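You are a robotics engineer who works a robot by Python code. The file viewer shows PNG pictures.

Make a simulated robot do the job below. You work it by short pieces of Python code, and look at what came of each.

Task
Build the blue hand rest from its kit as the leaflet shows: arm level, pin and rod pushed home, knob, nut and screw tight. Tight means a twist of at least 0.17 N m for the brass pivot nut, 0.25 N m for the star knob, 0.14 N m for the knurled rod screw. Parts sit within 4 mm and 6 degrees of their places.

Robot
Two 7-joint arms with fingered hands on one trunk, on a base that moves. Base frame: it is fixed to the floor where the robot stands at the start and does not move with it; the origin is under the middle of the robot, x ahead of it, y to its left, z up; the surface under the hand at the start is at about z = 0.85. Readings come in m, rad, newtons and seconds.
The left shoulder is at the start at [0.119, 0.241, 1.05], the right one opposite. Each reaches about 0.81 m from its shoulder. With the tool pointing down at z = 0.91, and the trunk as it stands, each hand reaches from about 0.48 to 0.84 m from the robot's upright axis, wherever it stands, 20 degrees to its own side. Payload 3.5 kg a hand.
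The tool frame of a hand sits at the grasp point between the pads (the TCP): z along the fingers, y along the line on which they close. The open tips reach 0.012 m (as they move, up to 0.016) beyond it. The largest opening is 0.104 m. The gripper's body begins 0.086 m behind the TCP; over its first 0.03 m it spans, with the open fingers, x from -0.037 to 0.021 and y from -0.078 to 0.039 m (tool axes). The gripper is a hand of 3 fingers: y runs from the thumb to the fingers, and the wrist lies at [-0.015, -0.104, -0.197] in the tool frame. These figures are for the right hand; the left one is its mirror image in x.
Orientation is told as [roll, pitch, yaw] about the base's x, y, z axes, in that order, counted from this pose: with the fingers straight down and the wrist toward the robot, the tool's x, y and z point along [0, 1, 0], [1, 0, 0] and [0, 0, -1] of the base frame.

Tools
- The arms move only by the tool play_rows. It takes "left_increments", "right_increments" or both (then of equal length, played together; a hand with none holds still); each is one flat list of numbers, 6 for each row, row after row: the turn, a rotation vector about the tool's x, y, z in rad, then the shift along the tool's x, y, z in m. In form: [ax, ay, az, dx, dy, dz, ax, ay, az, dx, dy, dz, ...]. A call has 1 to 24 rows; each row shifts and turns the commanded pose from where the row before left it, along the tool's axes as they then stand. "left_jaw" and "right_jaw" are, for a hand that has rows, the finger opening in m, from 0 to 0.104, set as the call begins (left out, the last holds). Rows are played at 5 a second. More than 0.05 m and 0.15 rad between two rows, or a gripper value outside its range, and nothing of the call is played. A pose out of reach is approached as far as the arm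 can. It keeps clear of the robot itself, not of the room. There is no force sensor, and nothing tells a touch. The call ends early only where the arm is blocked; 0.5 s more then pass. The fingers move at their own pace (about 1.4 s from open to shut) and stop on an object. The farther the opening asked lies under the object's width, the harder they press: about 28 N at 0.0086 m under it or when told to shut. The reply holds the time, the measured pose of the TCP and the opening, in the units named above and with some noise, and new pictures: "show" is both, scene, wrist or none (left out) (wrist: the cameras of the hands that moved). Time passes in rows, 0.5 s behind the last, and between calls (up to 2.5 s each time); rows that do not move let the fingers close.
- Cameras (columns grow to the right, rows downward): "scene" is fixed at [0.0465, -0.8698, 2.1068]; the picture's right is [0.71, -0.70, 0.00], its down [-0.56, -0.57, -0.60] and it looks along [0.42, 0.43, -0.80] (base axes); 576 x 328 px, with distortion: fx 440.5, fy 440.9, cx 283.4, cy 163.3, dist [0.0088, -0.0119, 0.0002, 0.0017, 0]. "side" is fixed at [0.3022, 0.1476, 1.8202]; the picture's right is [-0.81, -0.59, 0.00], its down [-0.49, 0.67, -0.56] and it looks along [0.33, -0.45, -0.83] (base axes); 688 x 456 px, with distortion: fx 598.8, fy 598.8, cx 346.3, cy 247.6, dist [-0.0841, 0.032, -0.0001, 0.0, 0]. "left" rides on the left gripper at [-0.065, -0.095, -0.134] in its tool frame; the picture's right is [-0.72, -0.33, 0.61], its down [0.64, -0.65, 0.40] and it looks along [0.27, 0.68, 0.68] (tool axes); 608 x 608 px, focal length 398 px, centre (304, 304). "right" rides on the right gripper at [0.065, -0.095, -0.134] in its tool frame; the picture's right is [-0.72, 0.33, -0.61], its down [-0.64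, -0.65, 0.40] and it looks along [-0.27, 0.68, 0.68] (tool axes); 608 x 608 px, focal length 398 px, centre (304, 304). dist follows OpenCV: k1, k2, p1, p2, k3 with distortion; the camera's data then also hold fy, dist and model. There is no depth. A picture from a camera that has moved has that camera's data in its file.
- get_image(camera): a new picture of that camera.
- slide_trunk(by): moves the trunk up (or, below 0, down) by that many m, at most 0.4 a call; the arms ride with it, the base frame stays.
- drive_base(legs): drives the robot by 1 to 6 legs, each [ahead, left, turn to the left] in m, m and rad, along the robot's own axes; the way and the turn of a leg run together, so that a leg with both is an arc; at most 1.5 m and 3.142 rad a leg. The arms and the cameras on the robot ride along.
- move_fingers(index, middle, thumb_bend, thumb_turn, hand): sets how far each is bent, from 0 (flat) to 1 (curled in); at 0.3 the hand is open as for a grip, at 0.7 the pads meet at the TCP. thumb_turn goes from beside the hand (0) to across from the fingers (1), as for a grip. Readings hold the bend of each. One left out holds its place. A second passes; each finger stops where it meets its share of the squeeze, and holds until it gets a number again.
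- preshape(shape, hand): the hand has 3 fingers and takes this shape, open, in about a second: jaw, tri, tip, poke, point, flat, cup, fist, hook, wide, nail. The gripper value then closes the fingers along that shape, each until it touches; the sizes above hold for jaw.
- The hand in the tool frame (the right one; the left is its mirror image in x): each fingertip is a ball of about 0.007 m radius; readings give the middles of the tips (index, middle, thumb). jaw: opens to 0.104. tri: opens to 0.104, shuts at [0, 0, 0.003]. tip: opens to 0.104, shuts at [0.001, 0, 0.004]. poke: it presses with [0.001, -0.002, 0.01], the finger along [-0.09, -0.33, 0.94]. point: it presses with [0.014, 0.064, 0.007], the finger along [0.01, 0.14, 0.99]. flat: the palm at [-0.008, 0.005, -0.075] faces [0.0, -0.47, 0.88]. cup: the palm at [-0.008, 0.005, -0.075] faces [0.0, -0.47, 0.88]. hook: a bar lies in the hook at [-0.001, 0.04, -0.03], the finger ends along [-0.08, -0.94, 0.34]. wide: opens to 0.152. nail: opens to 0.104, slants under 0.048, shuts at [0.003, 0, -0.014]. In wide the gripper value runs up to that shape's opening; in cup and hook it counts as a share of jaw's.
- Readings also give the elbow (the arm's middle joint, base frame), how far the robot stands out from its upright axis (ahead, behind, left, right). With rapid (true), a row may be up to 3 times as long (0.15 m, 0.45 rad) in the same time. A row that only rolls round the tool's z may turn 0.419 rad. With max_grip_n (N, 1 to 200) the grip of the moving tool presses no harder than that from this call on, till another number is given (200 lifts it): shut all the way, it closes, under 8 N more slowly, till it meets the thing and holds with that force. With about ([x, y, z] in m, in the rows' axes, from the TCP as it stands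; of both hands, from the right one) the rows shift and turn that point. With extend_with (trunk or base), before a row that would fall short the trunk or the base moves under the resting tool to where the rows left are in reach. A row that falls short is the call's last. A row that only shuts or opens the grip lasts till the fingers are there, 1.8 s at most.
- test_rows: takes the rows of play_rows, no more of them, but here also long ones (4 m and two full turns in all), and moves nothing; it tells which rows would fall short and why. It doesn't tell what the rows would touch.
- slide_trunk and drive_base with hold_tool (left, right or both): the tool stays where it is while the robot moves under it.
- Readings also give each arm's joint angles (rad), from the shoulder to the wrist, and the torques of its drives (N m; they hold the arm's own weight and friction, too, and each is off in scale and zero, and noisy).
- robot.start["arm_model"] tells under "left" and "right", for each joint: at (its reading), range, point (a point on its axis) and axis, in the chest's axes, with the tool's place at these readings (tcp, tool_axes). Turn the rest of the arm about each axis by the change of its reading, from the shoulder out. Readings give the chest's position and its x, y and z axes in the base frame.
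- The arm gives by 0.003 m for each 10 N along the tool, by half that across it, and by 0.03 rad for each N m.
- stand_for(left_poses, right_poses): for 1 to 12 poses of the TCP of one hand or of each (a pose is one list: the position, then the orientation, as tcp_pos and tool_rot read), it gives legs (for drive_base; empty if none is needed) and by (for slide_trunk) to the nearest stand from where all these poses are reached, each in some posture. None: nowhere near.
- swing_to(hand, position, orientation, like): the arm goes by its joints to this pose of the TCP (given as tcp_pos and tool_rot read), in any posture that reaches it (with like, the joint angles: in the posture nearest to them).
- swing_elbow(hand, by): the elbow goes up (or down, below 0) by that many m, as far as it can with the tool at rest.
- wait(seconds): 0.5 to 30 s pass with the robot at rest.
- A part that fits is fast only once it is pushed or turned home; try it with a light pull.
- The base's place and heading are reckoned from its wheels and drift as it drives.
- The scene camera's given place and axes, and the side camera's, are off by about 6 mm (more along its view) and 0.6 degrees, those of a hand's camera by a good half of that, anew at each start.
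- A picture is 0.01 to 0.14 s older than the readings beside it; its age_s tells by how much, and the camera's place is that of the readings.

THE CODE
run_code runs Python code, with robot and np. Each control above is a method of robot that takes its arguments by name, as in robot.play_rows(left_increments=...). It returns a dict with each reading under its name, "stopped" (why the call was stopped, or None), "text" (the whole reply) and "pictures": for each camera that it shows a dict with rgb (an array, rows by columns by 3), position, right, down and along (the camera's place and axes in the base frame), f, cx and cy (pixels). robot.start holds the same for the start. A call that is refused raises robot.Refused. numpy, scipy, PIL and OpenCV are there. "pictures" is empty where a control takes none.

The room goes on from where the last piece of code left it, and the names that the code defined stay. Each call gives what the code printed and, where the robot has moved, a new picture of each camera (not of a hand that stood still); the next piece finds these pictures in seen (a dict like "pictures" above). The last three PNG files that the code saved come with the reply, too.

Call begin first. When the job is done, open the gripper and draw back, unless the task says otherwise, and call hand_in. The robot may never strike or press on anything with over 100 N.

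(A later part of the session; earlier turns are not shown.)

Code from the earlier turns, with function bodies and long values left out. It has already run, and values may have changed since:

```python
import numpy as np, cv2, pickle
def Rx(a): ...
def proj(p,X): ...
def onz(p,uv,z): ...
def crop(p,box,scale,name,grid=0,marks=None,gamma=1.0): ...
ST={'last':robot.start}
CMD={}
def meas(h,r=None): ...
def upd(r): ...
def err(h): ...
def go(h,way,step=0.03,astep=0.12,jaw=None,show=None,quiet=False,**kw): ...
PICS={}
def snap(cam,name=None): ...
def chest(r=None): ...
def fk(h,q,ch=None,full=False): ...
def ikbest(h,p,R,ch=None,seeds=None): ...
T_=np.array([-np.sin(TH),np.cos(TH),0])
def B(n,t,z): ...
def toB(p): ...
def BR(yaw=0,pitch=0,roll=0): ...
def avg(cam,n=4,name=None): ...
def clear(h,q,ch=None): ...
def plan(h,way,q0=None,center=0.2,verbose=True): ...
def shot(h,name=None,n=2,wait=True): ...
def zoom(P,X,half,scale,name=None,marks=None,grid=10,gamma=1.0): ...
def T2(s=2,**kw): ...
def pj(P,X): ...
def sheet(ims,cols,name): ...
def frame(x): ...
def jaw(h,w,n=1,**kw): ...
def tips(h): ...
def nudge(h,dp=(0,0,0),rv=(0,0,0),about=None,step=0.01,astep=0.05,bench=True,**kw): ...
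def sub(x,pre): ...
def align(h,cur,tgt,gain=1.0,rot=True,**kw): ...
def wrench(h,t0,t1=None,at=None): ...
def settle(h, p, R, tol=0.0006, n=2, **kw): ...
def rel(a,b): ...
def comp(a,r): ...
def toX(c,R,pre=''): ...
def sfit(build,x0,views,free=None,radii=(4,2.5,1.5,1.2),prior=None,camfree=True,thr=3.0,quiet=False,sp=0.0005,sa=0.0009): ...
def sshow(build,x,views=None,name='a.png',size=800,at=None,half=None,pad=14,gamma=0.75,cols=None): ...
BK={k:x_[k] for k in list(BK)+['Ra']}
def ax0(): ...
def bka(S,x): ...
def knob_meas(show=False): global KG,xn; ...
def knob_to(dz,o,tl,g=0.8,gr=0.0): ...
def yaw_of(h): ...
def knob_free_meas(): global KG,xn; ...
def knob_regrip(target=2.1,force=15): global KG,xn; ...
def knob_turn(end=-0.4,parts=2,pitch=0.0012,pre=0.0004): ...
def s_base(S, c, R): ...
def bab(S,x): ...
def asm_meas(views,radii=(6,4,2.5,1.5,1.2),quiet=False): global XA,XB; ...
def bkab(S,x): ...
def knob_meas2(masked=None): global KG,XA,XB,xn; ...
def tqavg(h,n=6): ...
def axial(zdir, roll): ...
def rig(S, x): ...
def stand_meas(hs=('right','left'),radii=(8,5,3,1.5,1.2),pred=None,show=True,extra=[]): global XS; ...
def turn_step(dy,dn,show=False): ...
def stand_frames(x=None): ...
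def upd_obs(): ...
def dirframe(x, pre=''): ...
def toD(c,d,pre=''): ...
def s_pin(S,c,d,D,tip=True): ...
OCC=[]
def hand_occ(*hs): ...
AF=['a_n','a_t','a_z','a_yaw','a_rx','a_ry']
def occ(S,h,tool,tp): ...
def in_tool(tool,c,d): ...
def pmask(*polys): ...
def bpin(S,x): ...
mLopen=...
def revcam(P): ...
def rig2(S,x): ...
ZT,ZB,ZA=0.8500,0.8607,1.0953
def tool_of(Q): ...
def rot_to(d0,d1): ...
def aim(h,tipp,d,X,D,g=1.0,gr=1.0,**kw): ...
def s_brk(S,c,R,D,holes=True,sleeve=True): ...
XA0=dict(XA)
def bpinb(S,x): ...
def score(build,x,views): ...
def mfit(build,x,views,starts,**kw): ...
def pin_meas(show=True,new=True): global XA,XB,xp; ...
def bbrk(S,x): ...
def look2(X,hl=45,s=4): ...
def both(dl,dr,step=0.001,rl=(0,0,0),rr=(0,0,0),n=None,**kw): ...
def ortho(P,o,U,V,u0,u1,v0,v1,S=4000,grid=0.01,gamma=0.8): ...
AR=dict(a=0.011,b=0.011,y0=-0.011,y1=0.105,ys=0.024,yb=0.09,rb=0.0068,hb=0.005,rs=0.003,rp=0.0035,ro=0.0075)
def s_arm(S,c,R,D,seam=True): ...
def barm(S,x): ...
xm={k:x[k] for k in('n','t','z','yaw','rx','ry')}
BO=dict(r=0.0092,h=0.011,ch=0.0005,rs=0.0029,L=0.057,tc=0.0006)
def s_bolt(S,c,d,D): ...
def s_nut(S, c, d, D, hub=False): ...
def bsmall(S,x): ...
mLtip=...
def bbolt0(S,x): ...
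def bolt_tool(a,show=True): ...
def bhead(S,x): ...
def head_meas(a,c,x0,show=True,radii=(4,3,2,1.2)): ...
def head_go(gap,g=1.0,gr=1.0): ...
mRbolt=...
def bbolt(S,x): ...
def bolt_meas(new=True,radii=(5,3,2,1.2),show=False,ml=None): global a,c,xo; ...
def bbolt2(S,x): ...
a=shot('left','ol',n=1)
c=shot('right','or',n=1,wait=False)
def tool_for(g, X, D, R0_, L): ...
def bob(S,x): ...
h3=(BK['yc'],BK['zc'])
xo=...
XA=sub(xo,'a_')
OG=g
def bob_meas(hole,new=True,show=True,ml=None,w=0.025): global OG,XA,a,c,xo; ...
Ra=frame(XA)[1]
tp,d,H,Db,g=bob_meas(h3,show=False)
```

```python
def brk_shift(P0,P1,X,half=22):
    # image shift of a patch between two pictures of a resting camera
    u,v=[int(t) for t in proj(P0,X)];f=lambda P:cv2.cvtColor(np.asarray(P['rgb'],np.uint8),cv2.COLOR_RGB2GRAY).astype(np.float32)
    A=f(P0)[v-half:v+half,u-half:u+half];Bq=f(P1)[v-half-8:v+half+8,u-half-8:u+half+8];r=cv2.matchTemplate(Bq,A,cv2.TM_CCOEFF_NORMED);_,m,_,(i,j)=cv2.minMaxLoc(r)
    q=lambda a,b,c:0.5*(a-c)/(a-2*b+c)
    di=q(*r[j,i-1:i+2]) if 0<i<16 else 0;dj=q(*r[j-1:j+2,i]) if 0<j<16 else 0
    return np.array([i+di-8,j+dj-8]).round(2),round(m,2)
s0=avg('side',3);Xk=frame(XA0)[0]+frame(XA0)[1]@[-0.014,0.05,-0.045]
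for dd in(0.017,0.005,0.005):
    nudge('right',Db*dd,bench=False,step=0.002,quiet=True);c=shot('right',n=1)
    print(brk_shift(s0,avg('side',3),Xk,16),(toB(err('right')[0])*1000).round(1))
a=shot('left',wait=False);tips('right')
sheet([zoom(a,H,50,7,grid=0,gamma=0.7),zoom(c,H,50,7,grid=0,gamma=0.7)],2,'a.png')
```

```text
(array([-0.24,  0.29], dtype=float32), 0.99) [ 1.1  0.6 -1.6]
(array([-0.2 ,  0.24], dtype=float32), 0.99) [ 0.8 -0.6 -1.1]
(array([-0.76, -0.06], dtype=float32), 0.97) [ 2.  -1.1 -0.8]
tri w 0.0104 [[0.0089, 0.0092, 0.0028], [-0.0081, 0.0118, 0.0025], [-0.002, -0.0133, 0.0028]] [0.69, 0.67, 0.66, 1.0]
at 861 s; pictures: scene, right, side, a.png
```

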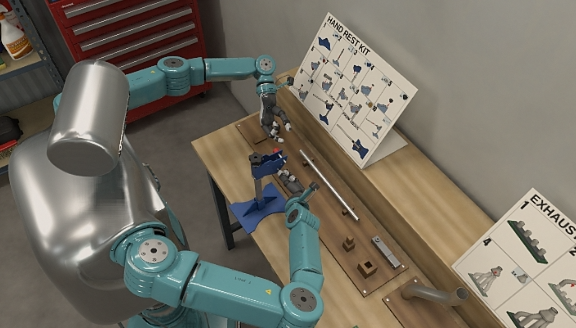

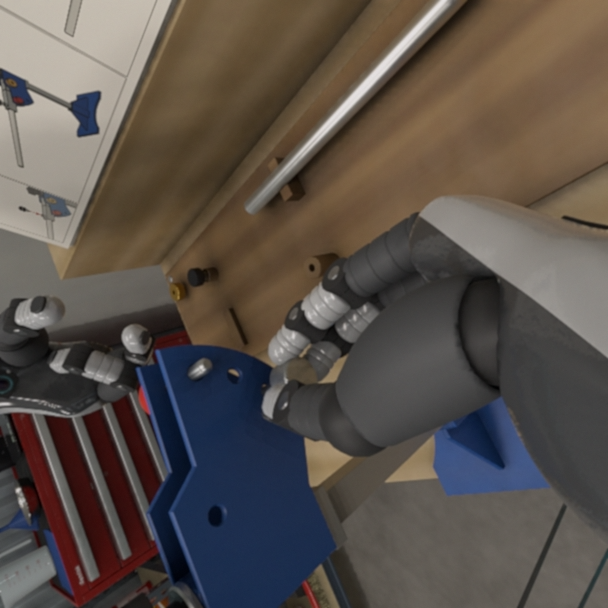

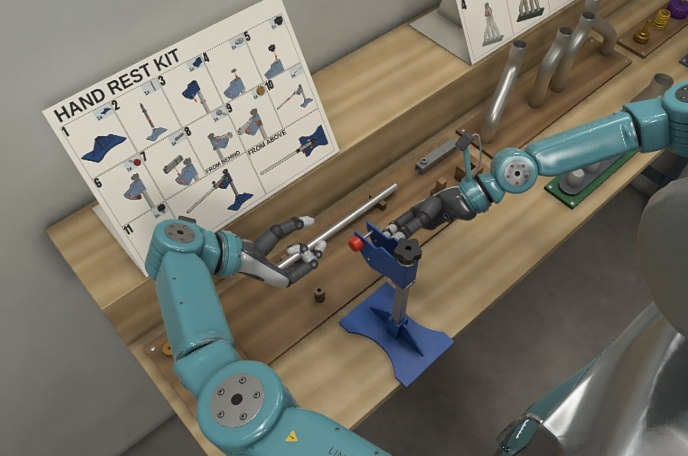

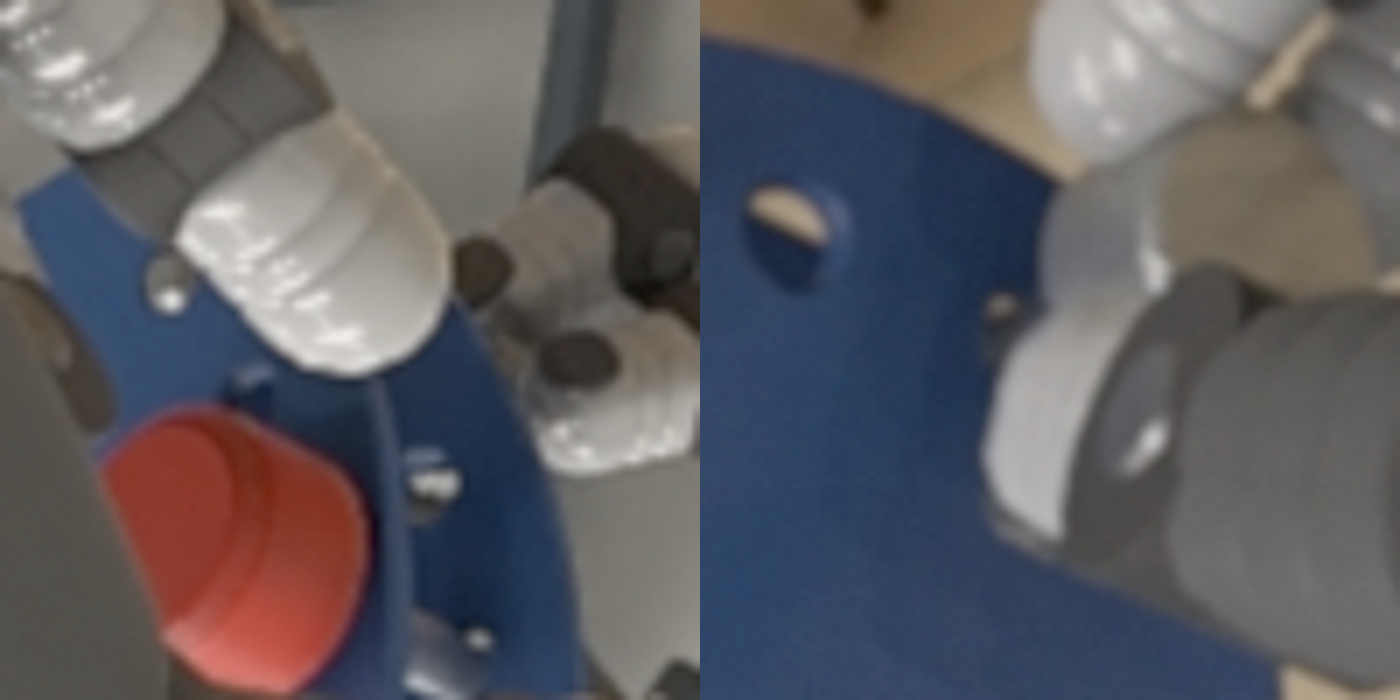

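```python
nudge('right',Db*0.0075,bench=False,step=0.002,quiet=True);print(brk_shift(s0,avg('side',3),Xk,16))
PARK=shot('right')['tool']
jaw('right',0.028,3);nudge('right',-Db*0.045,bench=False,step=0.008,quiet=True)
c=shot('right','pk');a=shot('left',wait=False)
sheet([zoom(a,H,50,7,grid=0,gamma=0.7),zoom(c,H,50,7,grid=0,gamma=0.7)],2,'a.png')
```

```text
(array([0.11, 0.76], dtype=float32), 0.97)
at 866 s; pictures: scene, right, side, a.png
```

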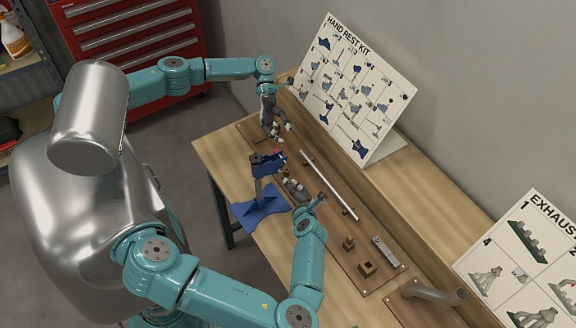

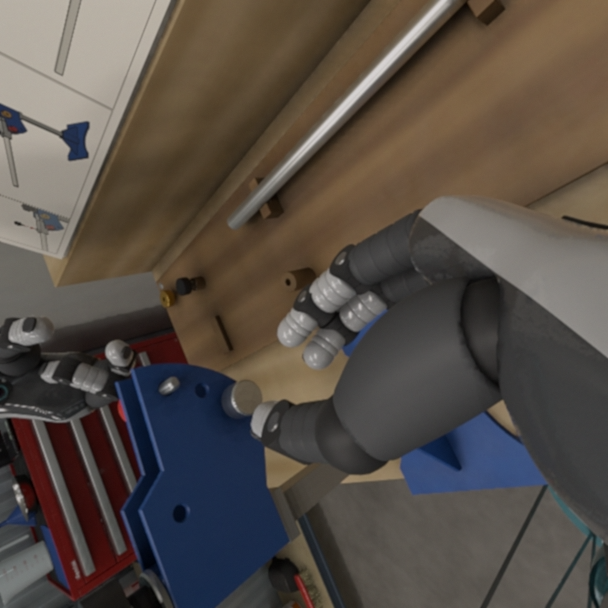

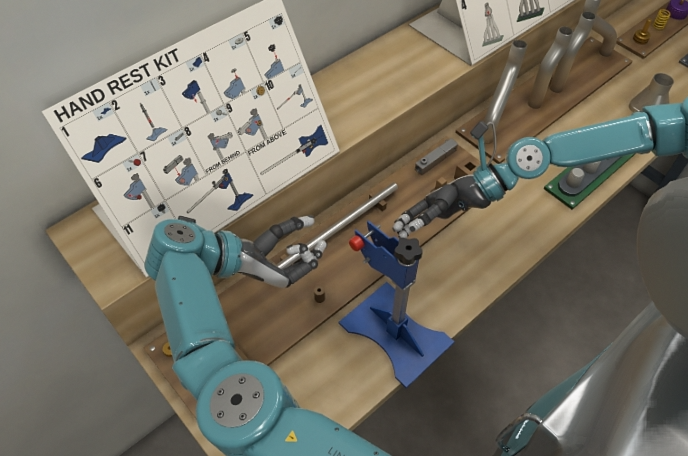

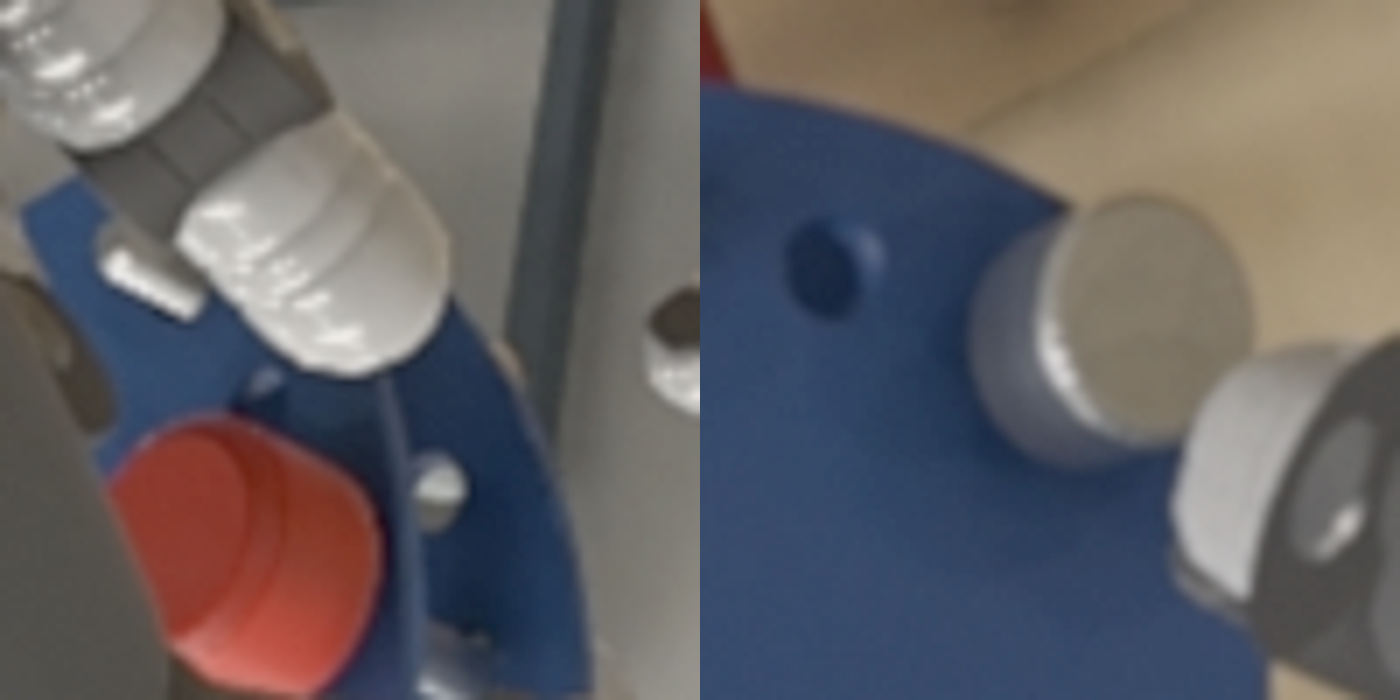

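```python
CMD['left']=shot('left')['tool'];CMD['right']=shot('right',wait=False)['tool']
wl=[(B(0.67,-0.06,1.10),axial(-T_,1.2)),(B(0.64,-0.04,1.17),BR(-0.6,-0.2)),(B(0.63,-0.04,1.20),BR(-0.2,-0.2))]
wr=[(B(0.60,-0.34,1.10),None),(B(0.56,-0.45,1.17),BR(0.0,-0.2)),(B(0.52,-0.50,1.17),BR(-0.7,-0.1))]
r1=plan('left',wl);r2=plan('right',wr)
go('left',wl,quiet=True);go('right',wr,quiet=True)
upd(robot.preshape(shape='tri',hand='left'));jaw('left',0.038,3,max_grip_n=200)
c=shot('right','floor');print({k:ST['last'][k] for k in('stands out','robot x, y, heading','chest position','left_elbow','right_elbow')})
ch=chest();ch2=(ch[0]-T_*0.30,ch[1]);pa,Rarm=frame(xm);pg=pa+Rarm@[0,0.087,0.004]
for dt in(0.26,0.30,0.34):
    ch2=(ch[0]-T_*dt,ch[1])
    for yw in (0,):
        m_,q=ikbest('left',pg,BR(yw-0.01),ch2,seeds=[ST['last']['left_joint angles']]);print(dt,round(m_,2),q.round(2),clear('left',q,ch2),toB(fk('left',q,ch2,True)[2][3]).round(3))
```

```text
plan [ 0.67 -0.06  1.1 ] clear 0.088 cam-leaf margin 0.50 err 0.0000 [ 0.85  0.77 -0.75  1.63  1.73 -1.07  1.84]
 plan [ 0.64 -0.04  1.17] clear 0.146 palm-brk margin 0.42 err 0.0000 [ 1.48  0.91 -1.21  2.1   1.13 -1.11  0.62]
 plan [ 0.63 -0.04  1.2 ] clear 0.165 palm-post margin 0.31 err 0.0000 [ 1.73  0.82 -1.39  2.2   0.99 -1.41  1.2 ]
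 plan [ 0.6  -0.34  1.1 ] clear 0.113 palm-brk margin 0.60 err 0.0000 [ 0.63  1.12 -0.73  1.91  1.96 -0.78  1.54]
 plan [ 0.56 -0.45  1.17] clear 0.190 palm-brk margin 0.00 err 0.0006 [ 1.4   1.36 -1.1   2.51  0.97 -1.39  1.15]
 plan [ 0.52 -0.5   1.17] clear 0.229 cam-post margin 0.00 err 0.0094 [ 2.    1.24 -1.67  2.51  1.13 -1.88  1.84]
{'stands out': [0.538, 0.24, 0.505, 0.588], 'robot x, y, heading': [0.1097, -0.2032, -0.214], 'chest position': [0.1332, -0.205, 1.2967], 'left_elbow': [0.4653, 0.1748, 1.3349], 'right_elbow': [0.1436, -0.7435, 1.3067]}
0.26 -0.04 [ 1.23 -0.27 -1.79  0.39  0.87 -0.77  1.11] (np.float64(-0.02101312185146594), 'palm-hold') [ 0.451 -0.299  1.177]
0.3 -0.01 [ 1.24 -0.22 -1.77  0.42  0.9  -0.74  1.04] (np.float64(-0.007310711738012916), 'palm-hold') [ 0.458 -0.325  1.179]
0.34 0.27 [ 1.17 -0.13 -1.38  0.47  0.61 -0.79  0.89] (np.float64(0.004665707109979999), 'palm-hold') [ 0.459 -0.34   1.166]
at 883 s; pictures: scene, right, left, side
```

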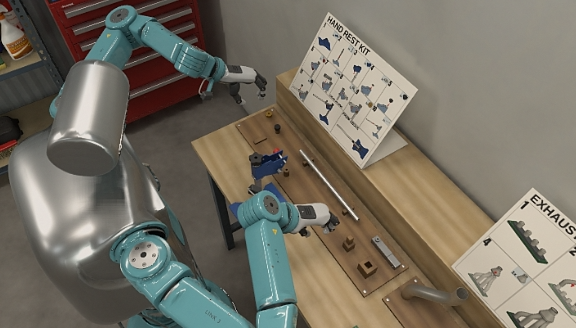

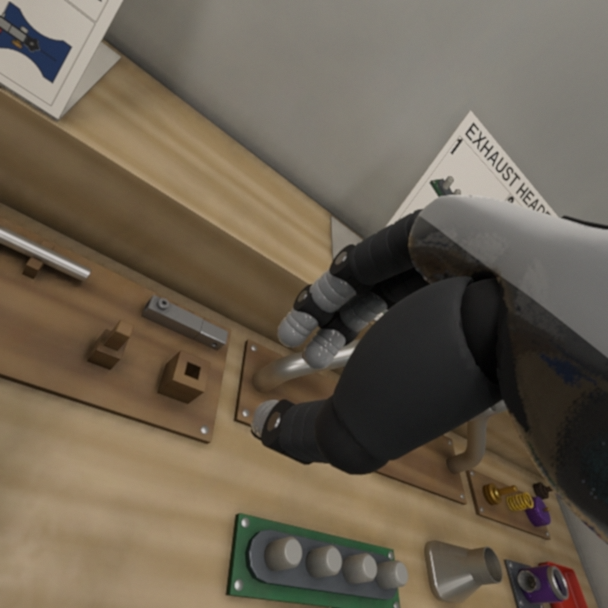

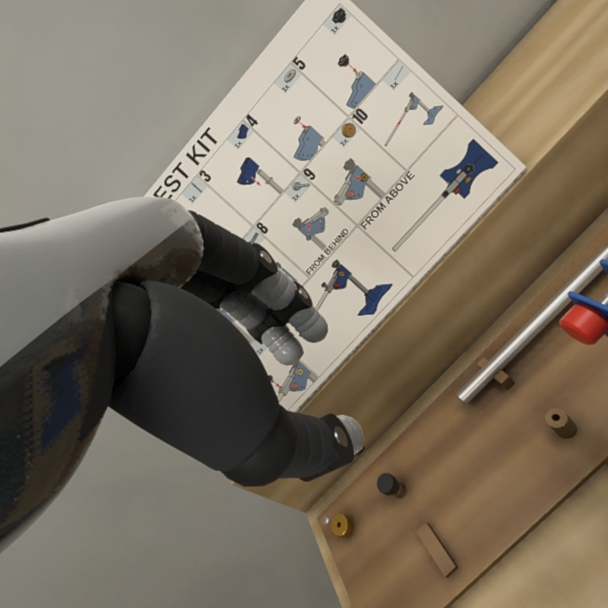

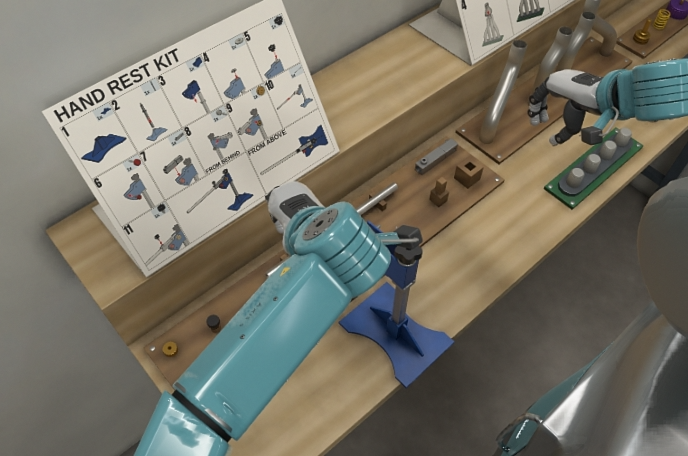

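```python
T2(1,m3=(126,383),m4=(189,464),m2=(157,377));T2(1,m4=(44,338),floor=(124,320)) 
for dt in(0.38,0.42,0.46,0.5):
    ch2=(ch[0]-T_*dt,ch[1])
    m_,q=ikbest('left',pg,BR(-0.01),ch2,seeds=[ST['last']['left_joint angles']]);print(dt,round(m_,2),q.round(2),clear('left',q,ch2),toB(fk('left',q,ch2,True)[2][3]).round(3))
s=snap('scene');crop(s,(0,100,400,328),3,'a.png',gamma=0.8)
```

```text
[ 0.7298 -0.5216  0.8993] [1.2 0.4 1.1]
[ 0.7154 -0.4465  0.9277] [1.3 1.3]
0.38 0.44 [ 1.14  0.04 -1.37  0.7   0.6  -0.84  0.92] (np.float64(0.004686199448139066), 'palm-hold') [ 0.463 -0.328  1.157]
0.42 0.57 [ 1.13  0.17 -1.37  0.82  0.62 -0.84  0.9 ] (np.float64(0.004687174918239164), 'palm-hold') [ 0.461 -0.329  1.154]
0.46 0.68 [ 1.12  0.27 -1.36  0.9   0.65 -0.83  0.87] (np.float64(0.004687360689128738), 'palm-hold') [ 0.456 -0.337  1.154]
0.5 0.77 [ 1.12  0.37 -1.35  0.94  0.69 -0.8   0.81] (np.float64(0.004687412765153286), 'palm-hold') [ 0.45  -0.35   1.156]
at 883 s; pictures: a.png
```

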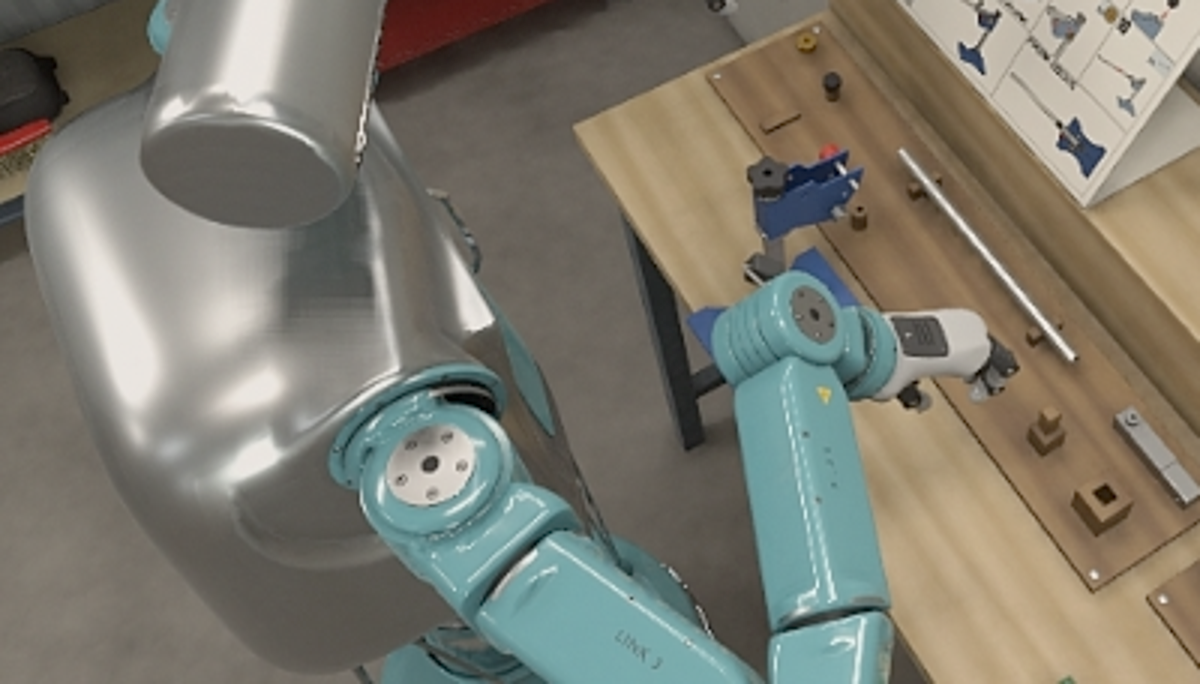

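```python
r=upd(robot.drive_base(legs=[[0,-0.44,0]]));print(r['robot x, y, heading'],toB(np.r_[r['robot x, y, heading'][:2],0]),r['stopped'])
for h in('left','right'): CMD[h]=shot(h)['tool'];print(h,toB(CMD[h][0]))
way=[(B(0.72,-0.49,1.12),BR(-0.01,-0.1)),(pg+[0,0,0.07],BR(-0.01))]
plan('left',way)
```

```text
[0.016, -0.6358, -0.221] [ 0.15  -0.618  0.   ] None
left [ 0.63   -0.488   1.1991]
right [ 0.5514 -0.9227  1.168 ]
 plan [ 0.72 -0.49  1.12] clear 0.117 upper-post margin 0.44 err 0.0000 [ 1.61  0.61 -1.5   1.77  0.87 -1.34  1.22]
 plan [ 0.791 -0.489  0.945] clear 0.048 palm-shelf margin 0.73 err 0.0000 [ 1.21  0.34 -1.32  1.11  0.67 -1.03  0.9 ]
at 887 s; pictures: scene, right, left, side
```

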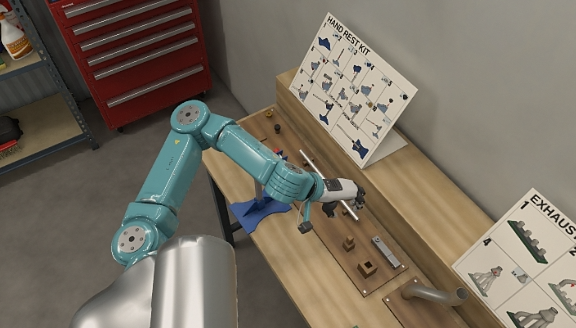

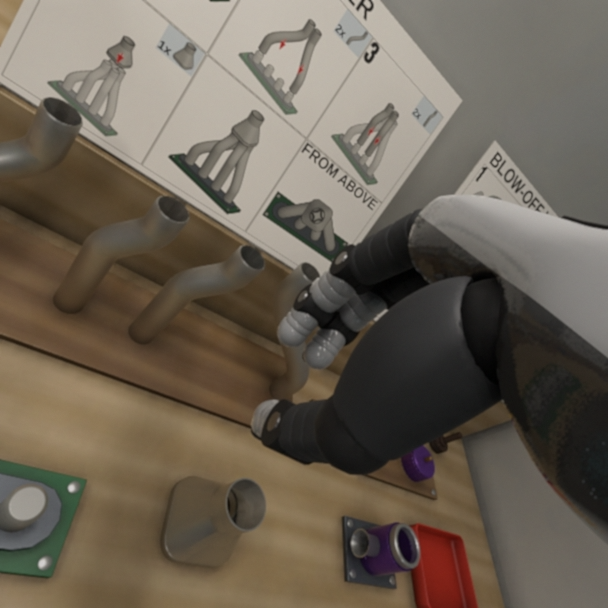

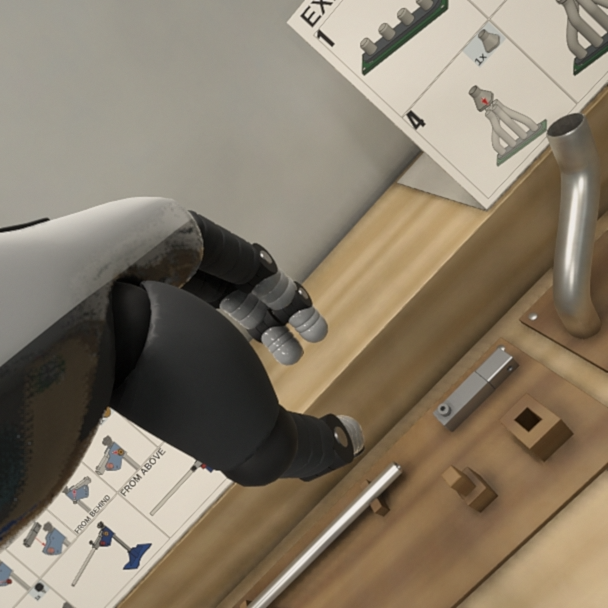

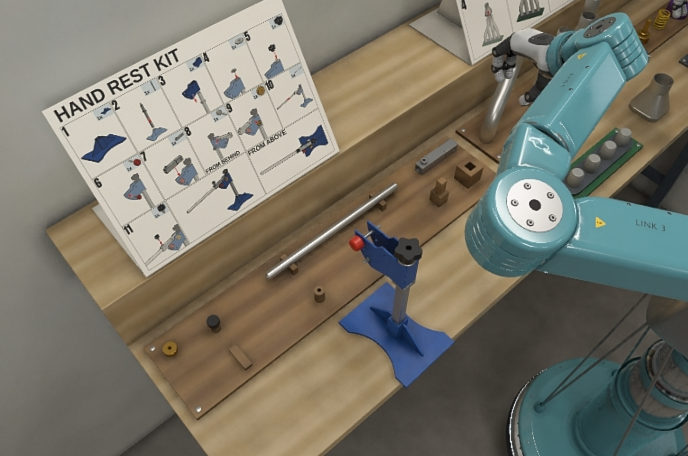

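```python
def qclear(h): 
    q=ST['last'][h+'_joint angles'];return clear(h,q),toB(ST['last'][h+'_elbow']).round(3)
go('left',[way[0]],step=0.025,quiet=True);print(qclear('left'))
go('left',[(B(0.76,-0.49,1.0),BR(-0.01))],step=0.02,quiet=True);print(qclear('left'))
a=shot('left','m5');a['mask']=mLopen
sshow(barm,xm,[a],size=800,at=pa+Rarm@[0,0.045,0],half=0.09)
```

```text
((np.float64(0.12854935666133782), 'upper-post'), array([ 0.46 , -0.23 ,  1.305]))
((np.float64(0.09131413787118094), 'upper-post'), array([ 0.472, -0.27 ,  1.25 ]))
at 891 s; pictures: scene, left, side, a.png
```

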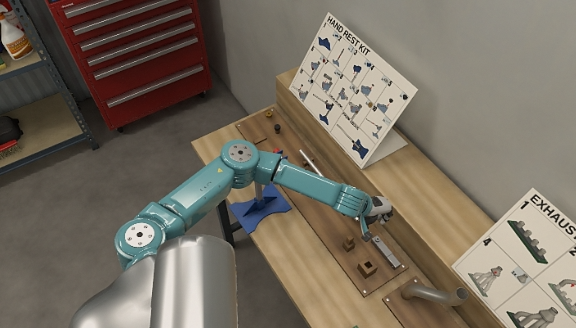

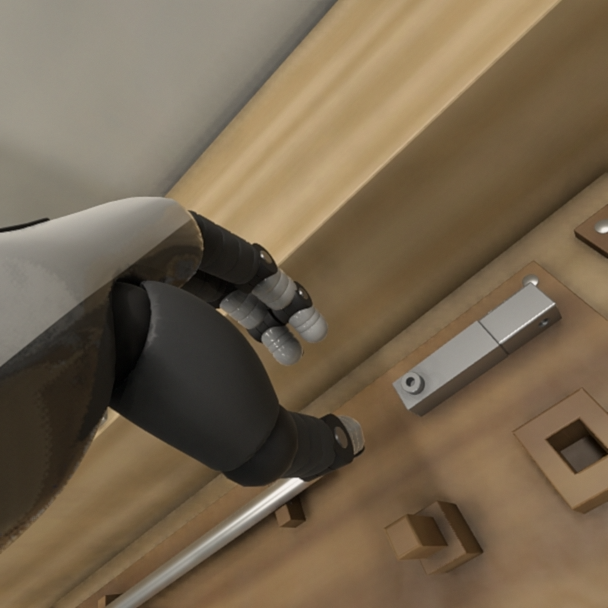

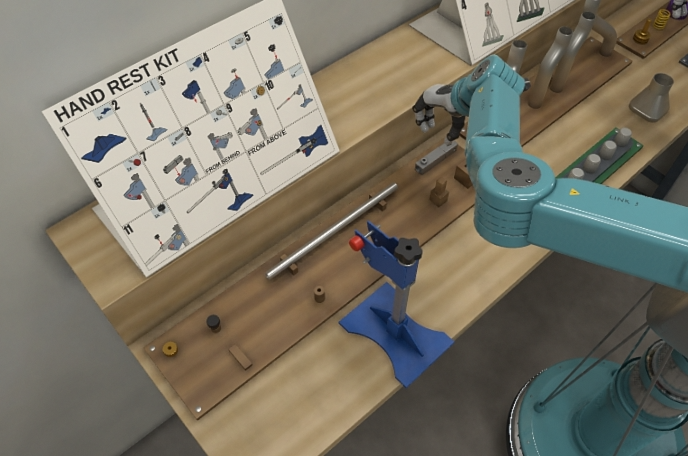

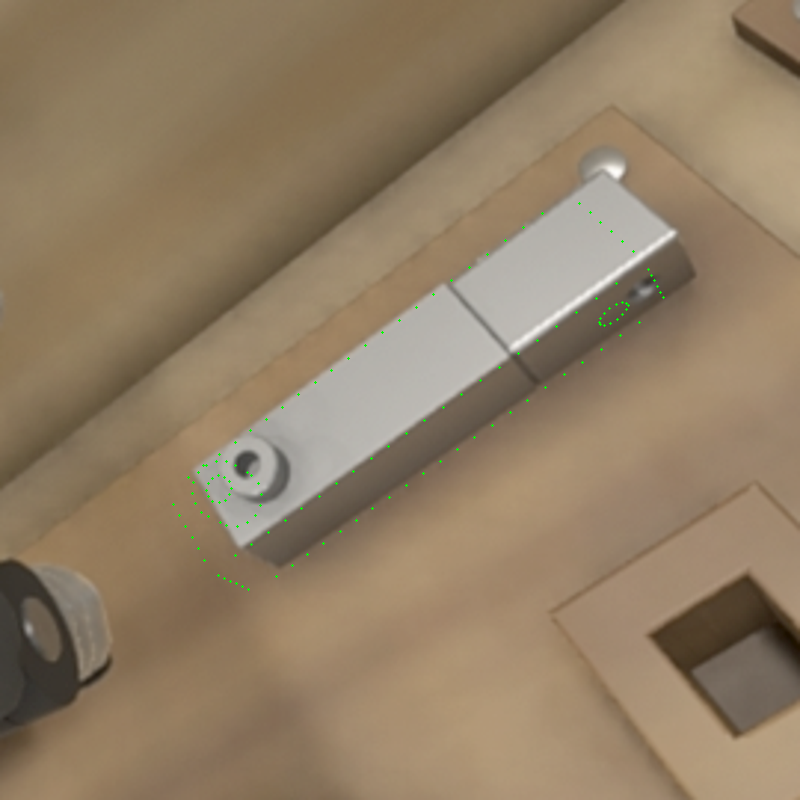

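```python
bo=onz(a,(412.5,381),0.8897);x=dict(xm);x['n'],x['t']=toB(bo-Rarm@[0,AR['yb'],0])[:2]
pz={'z':(0.8708,0.0006),'rx':(0,0.002),'ry':(0,0.002)}
xm2=sfit(barm,x,[a],radii=(4,2.5,1.5,1.2),prior=pz,camfree=False)
pa,Rarm=frame(xm2);pg=pa+Rarm@[0,0.087,0.0035]
wall=onz(a,(407,347),ZT);print('wall',toB(wall))
go('left',[(pg+[0,0,0.035],BR(xm2['yaw']))],step=0.015,quiet=True);print(qclear('left'))
a=shot('left','m6');a['mask']=mLopen
xm2=sfit(barm,xm2,[PICS['m5'],a],radii=(3,2,1.2),prior=pz,sp=0.0007,sa=0.002)
sshow(barm,xm2,size=700)
```

```text
fit n=0.7914(0.1) t=-0.5840(0.0) z=0.8696(0.2) yaw=-0.0102(1.3) rx=-0.0004(1.9) ry=-0.0013(1.7) | used [124] of [136] rms 0.19
wall [ 0.8371 -0.5025  0.85  ]
((np.float64(0.03208639112615247), 'palm-hold'), array([ 0.476, -0.321,  1.198]))
fit n=0.7913(0.6) t=-0.5843(0.6) z=0.8701(0.4) yaw=-0.0092(1.9) rx=0.0004(1.8) ry=-0.0015(1.6) | used [124, 116] of [136, 135] rms 0.21
at 894 s; pictures: scene, left, side, a.png
```

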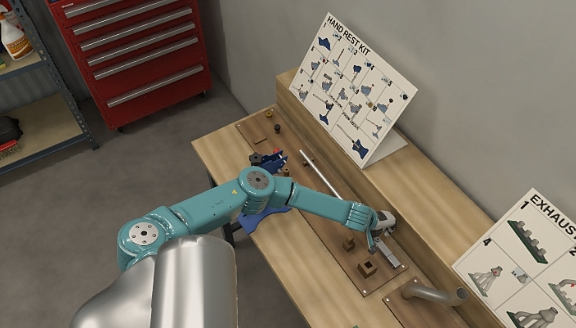

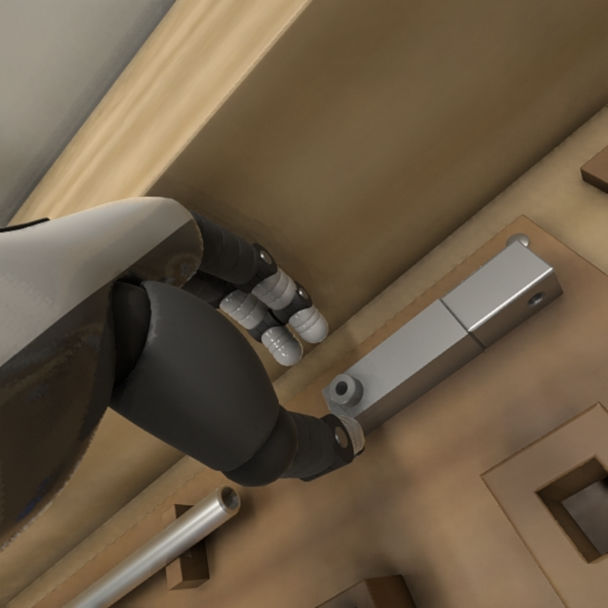

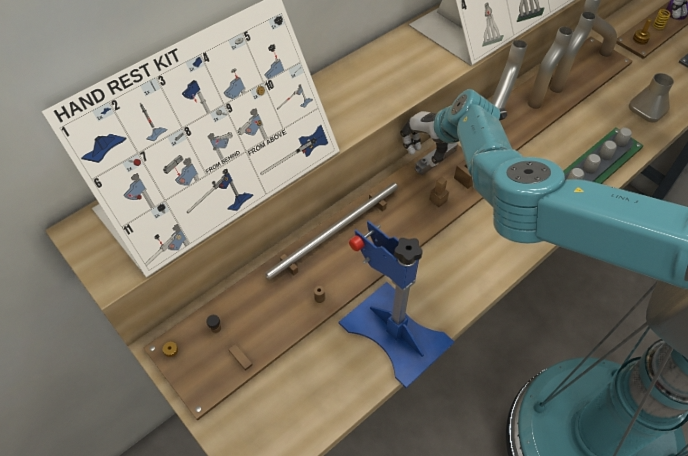

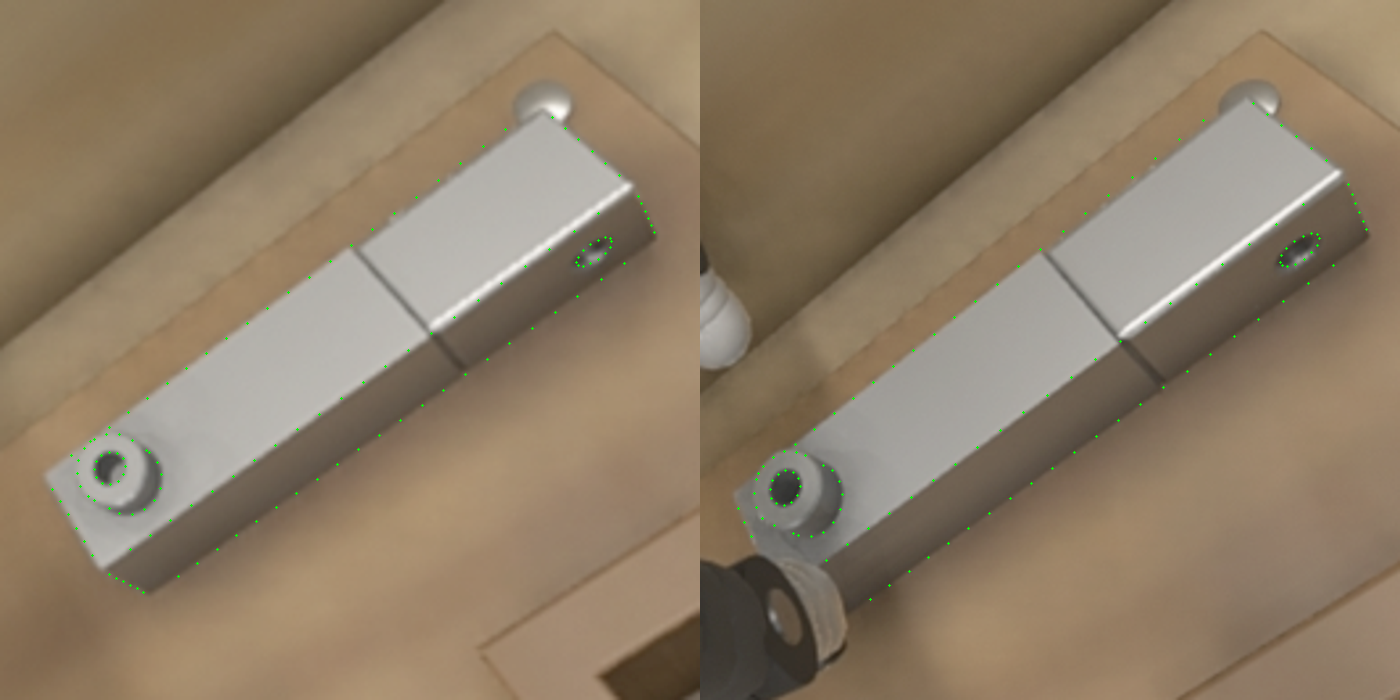

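```python
pa,Rarm=frame(xm2);pg=pa+Rarm@[0,0.0865,0.0048]
align('left',a['tool'],(pg+[0,0,0.008],BR(xm2['yaw'])),step=0.008,quiet=True)
a=settle('left',pg,BR(xm2['yaw']),n=2)
jaw('left',0.0,5,max_grip_n=27);tips('left')
mLarm=pmask([(0,225),(160,190),(210,205),(285,250),(325,300),(345,330),(340,352),(300,362),(278,380),(290,396),(335,392),(362,410),(362,442),(310,466),(260,478),(210,468),(112,410),(62,484),(0,550)])
def arm_in_hand(x0,show=True,radii=(4,2.5,1.5,1.2)):
    a=shot('left','al',n=1);a['mask']=mLarm
    x=sfit(barm,x0,[a],radii=radii,camfree=False,quiet=True);g=rel(a['tool'],frame(x))
    print('arm',{k:round(v,4) for k,v in x.items()},'in tool',(g[0]*1000).round(1),'y-axis',g[1][:,1].round(3),'z-axis',g[1][:,2].round(3))
    if show: sshow(barm,x,size=800)
    return x,g
x,AG=arm_in_hand(xm2)
t0=tqavg('left',2)[0]
nudge('left',(0,0,0.007),step=0.002,quiet=True)
x,g=arm_in_hand(toX(*comp(meas('left'),AG)),radii=(8,5,3,1.5,1.2));tips('left')
```

```text
settled [ 0.3 -0.5  0.8] [-0.5  0.4 -1.8]
tri w 0.0146 [[-0.008, 0.013, 0.0042], [0.0084, 0.0131, 0.002], [0.0002, -0.0168, 0.0027]] [0.65, 0.66, 0.62, 1.0]
arm {'n': np.float64(0.7918), 't': np.float64(-0.5845), 'z': np.float64(0.8704), 'yaw': np.float64(-0.0055), 'rx': np.float64(-0.0106), 'ry': np.float64(0.0006)} in tool [-87.3  -0.6   4.1] y-axis [ 1.    -0.002  0.01 ] z-axis [ 0.01  -0.011 -1.   ]
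arm {'n': np.float64(0.7947), 't': np.float64(-0.5837), 'z': np.float64(0.8713), 'rx': np.float64(0.0515), 'ry': np.float64(0.0017), 'yaw': np.float64(0.0219)} in tool [-87.3   1.5   9.5] y-axis [ 0.998 -0.029 -0.049] z-axis [-0.049 -0.008 -0.999]
tri w 0.0137 [[-0.0074, 0.0137, 0.0045], [0.0075, 0.0133, 0.0032], [-0.0013, -0.0177, 0.0027]] [0.65, 0.66, 0.62, 1.0]
at 903 s; pictures: scene, left, side, a.png
```

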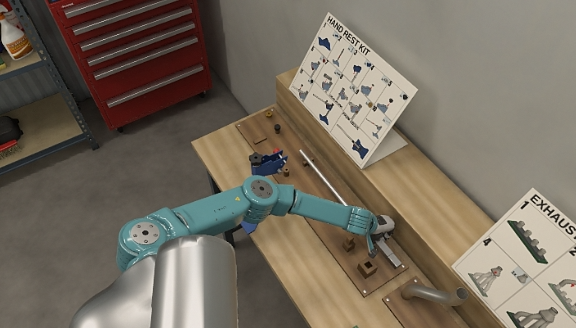

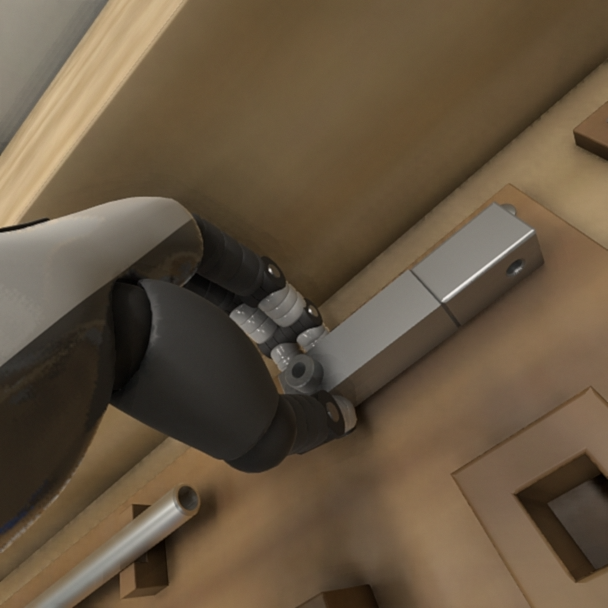

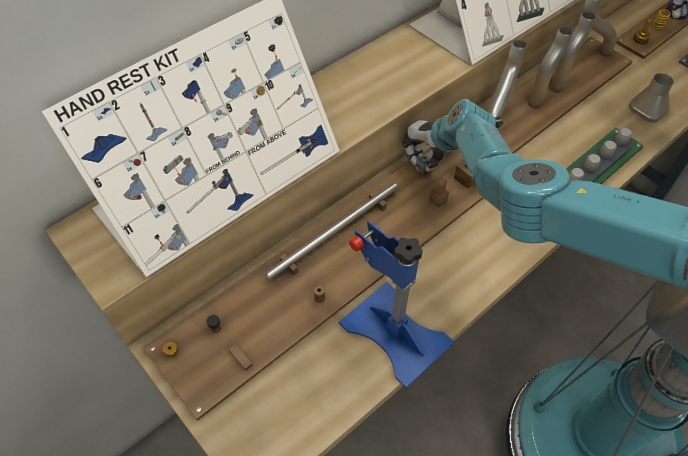

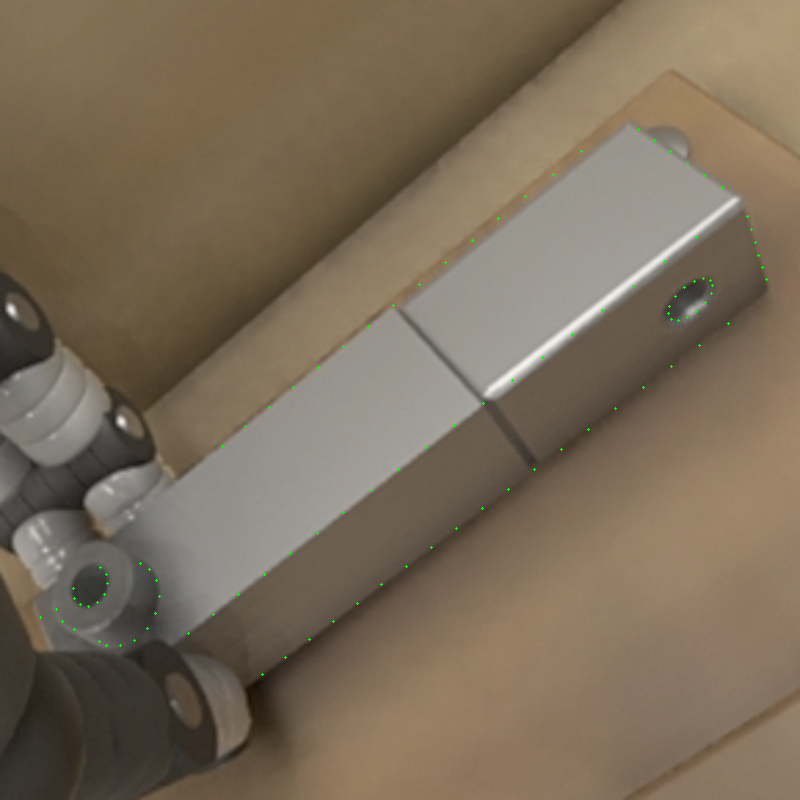

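```python
nudge('left',(0,0,0.010),step=0.003,quiet=True)
def arm_track(g,show=False):
    a=shot('left','al',n=1);a['mask']=mLarm;c0,R0_=comp(a['tool'],g);gp=c0+R0_@[0,0.0865,0];best=None
    for dr in(0,0.04,0.08,0.13,-0.04):
        R1=R0_@Rx(dr);x=sfit(barm,toX(gp-R1@[0,0.0865,0],R1),[a],radii=(4,2.5,1.5,1.2),camfree=False,quiet=True);s_=score(barm,x,[a])
        if best is None or s_>best[0]: best=(s_,x)
    x=best[1];g=rel(a['tool'],frame(x))
    print('t',ST['last']['clock'],'score %.2f'%best[0],{k:round(float(v),4) for k,v in x.items()},'grip pt',((g[0]+g[1]@[0,0.0865,0])*1000).round(1),'y-axis',g[1][:,1].round(3),'roll %.3f'%g[1][1,2])
    if show: sshow(barm,x,[a],size=800)
    return x,g
for i in range(3):
    x,g=arm_track(g,show=(i==2));upd(robot.wait(seconds=2))
tips('left');print(wrench('left',t0))
```

```text
t 904.8 score 0.69 {'n': 0.7918, 't': -0.5833, 'z': 0.8723, 'rx': 0.1594, 'ry': 0.016, 'yaw': 0.0081} grip pt [-1.  -1.5  5.4] y-axis [ 0.988 -0.016 -0.156] roll 0.008
t 907.3 score 0.71 {'n': 0.7938, 't': -0.5826, 'z': 0.8722, 'rx': 0.1596, 'ry': 0.0116, 'yaw': 0.0311} grip pt [-0.3 -1.5  5.4] y-axis [ 0.987 -0.039 -0.156] roll 0.007
t 909.8 score 0.69 {'n': 0.7933, 't': -0.5827, 'z': 0.8723, 'rx': 0.1592, 'ry': 0.012, 'yaw': 0.0258} grip pt [-0.4 -1.5  5.3] y-axis [ 0.987 -0.034 -0.155] roll 0.006
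tri w 0.0145 [[-0.0084, 0.0127, 0.0049], [0.0093, 0.0131, 0.003], [0.0011, -0.0173, 0.003]] [0.65, 0.66, 0.62, 1.0]
[ 0.1412  1.9719  2.6767 -0.282   0.0287 -0.061 ]
at 912 s; pictures: scene, left, side, a.png
```

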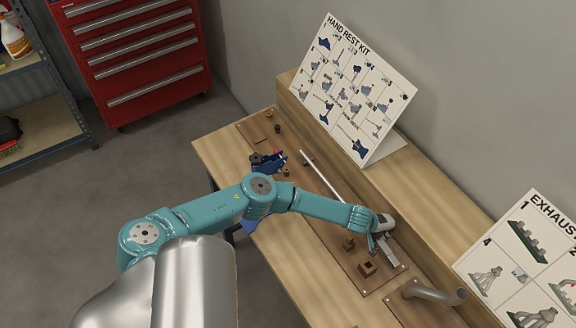

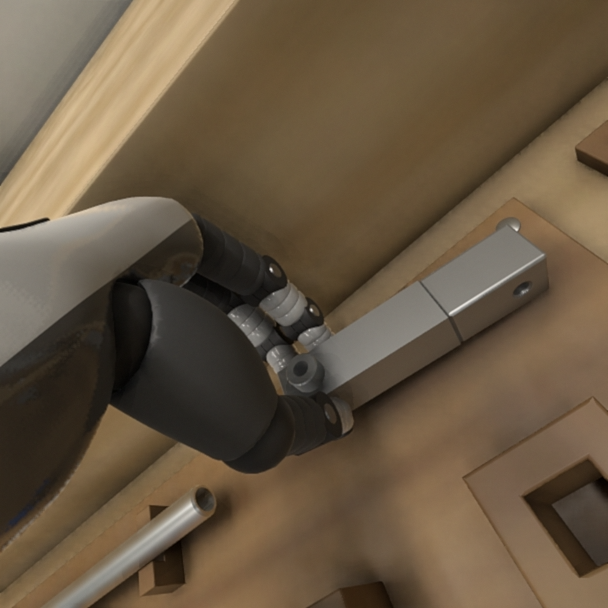

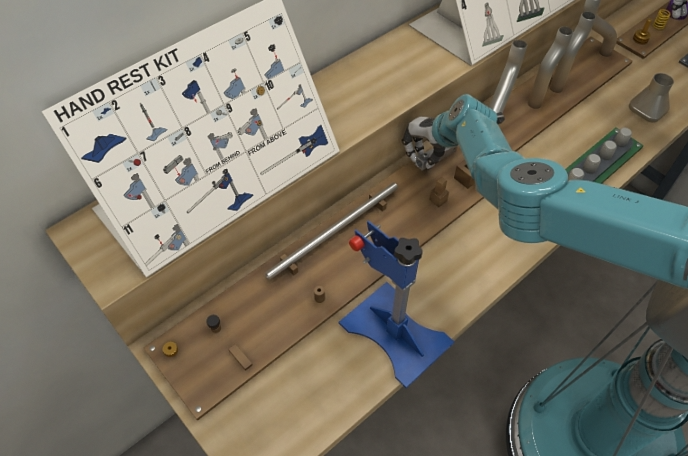

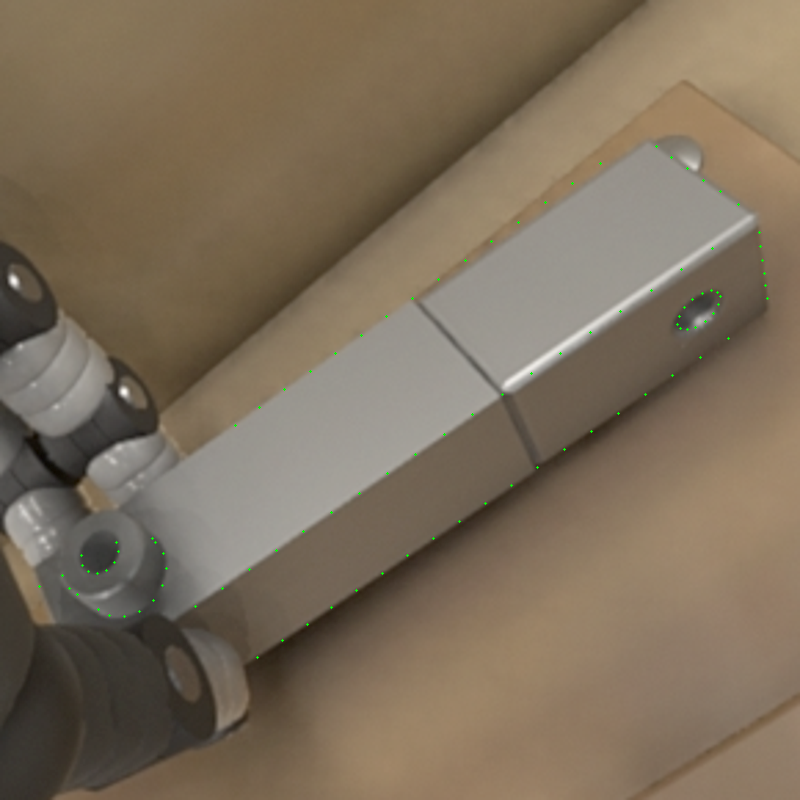

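```python
nudge('left',(0,0,-0.0155),step=0.003,quiet=True)
jaw('left',0.038,4)
nudge('left',(0,0,0.028),step=0.008,quiet=True)
a=shot('left','m7');a['mask']=mLopen
xm2=sfit(barm,xm2,[a],radii=(6,4,2.5,1.5,1.2),prior=pz,camfree=False)
pa,Rarm=frame(xm2);pg=pa+Rarm@[0,0.040,0.0035]
align('left',a['tool'],(pg+[0,0,0.028],BR(xm2['yaw'])),step=0.012,quiet=True);print(qclear('left'))
a=shot('left','m8');a['mask']=mLopen
xm2=sfit(barm,xm2,[PICS['m7'],a],radii=(3,2,1.2),prior=pz,sp=0.0007,sa=0.002)
sshow(barm,xm2,size=700)
```

```text
fit n=0.7910(0.1) t=-0.5835(0.0) z=0.8709(0.1) yaw=-0.0094(1.3) rx=0.0011(1.9) ry=-0.0007(1.6) | used [113] of [135] rms 0.23
((np.float64(0.04178732075716122), 'palm-shelf'), array([ 0.48 , -0.368,  1.194]))
fit n=0.7904(0.6) t=-0.5837(0.6) z=0.8709(0.4) yaw=-0.0110(2.1) rx=-0.0007(1.8) ry=-0.0008(1.6) | used [112, 63] of [135, 147] rms 0.24
at 919 s; pictures: scene, left, side, a.png
```

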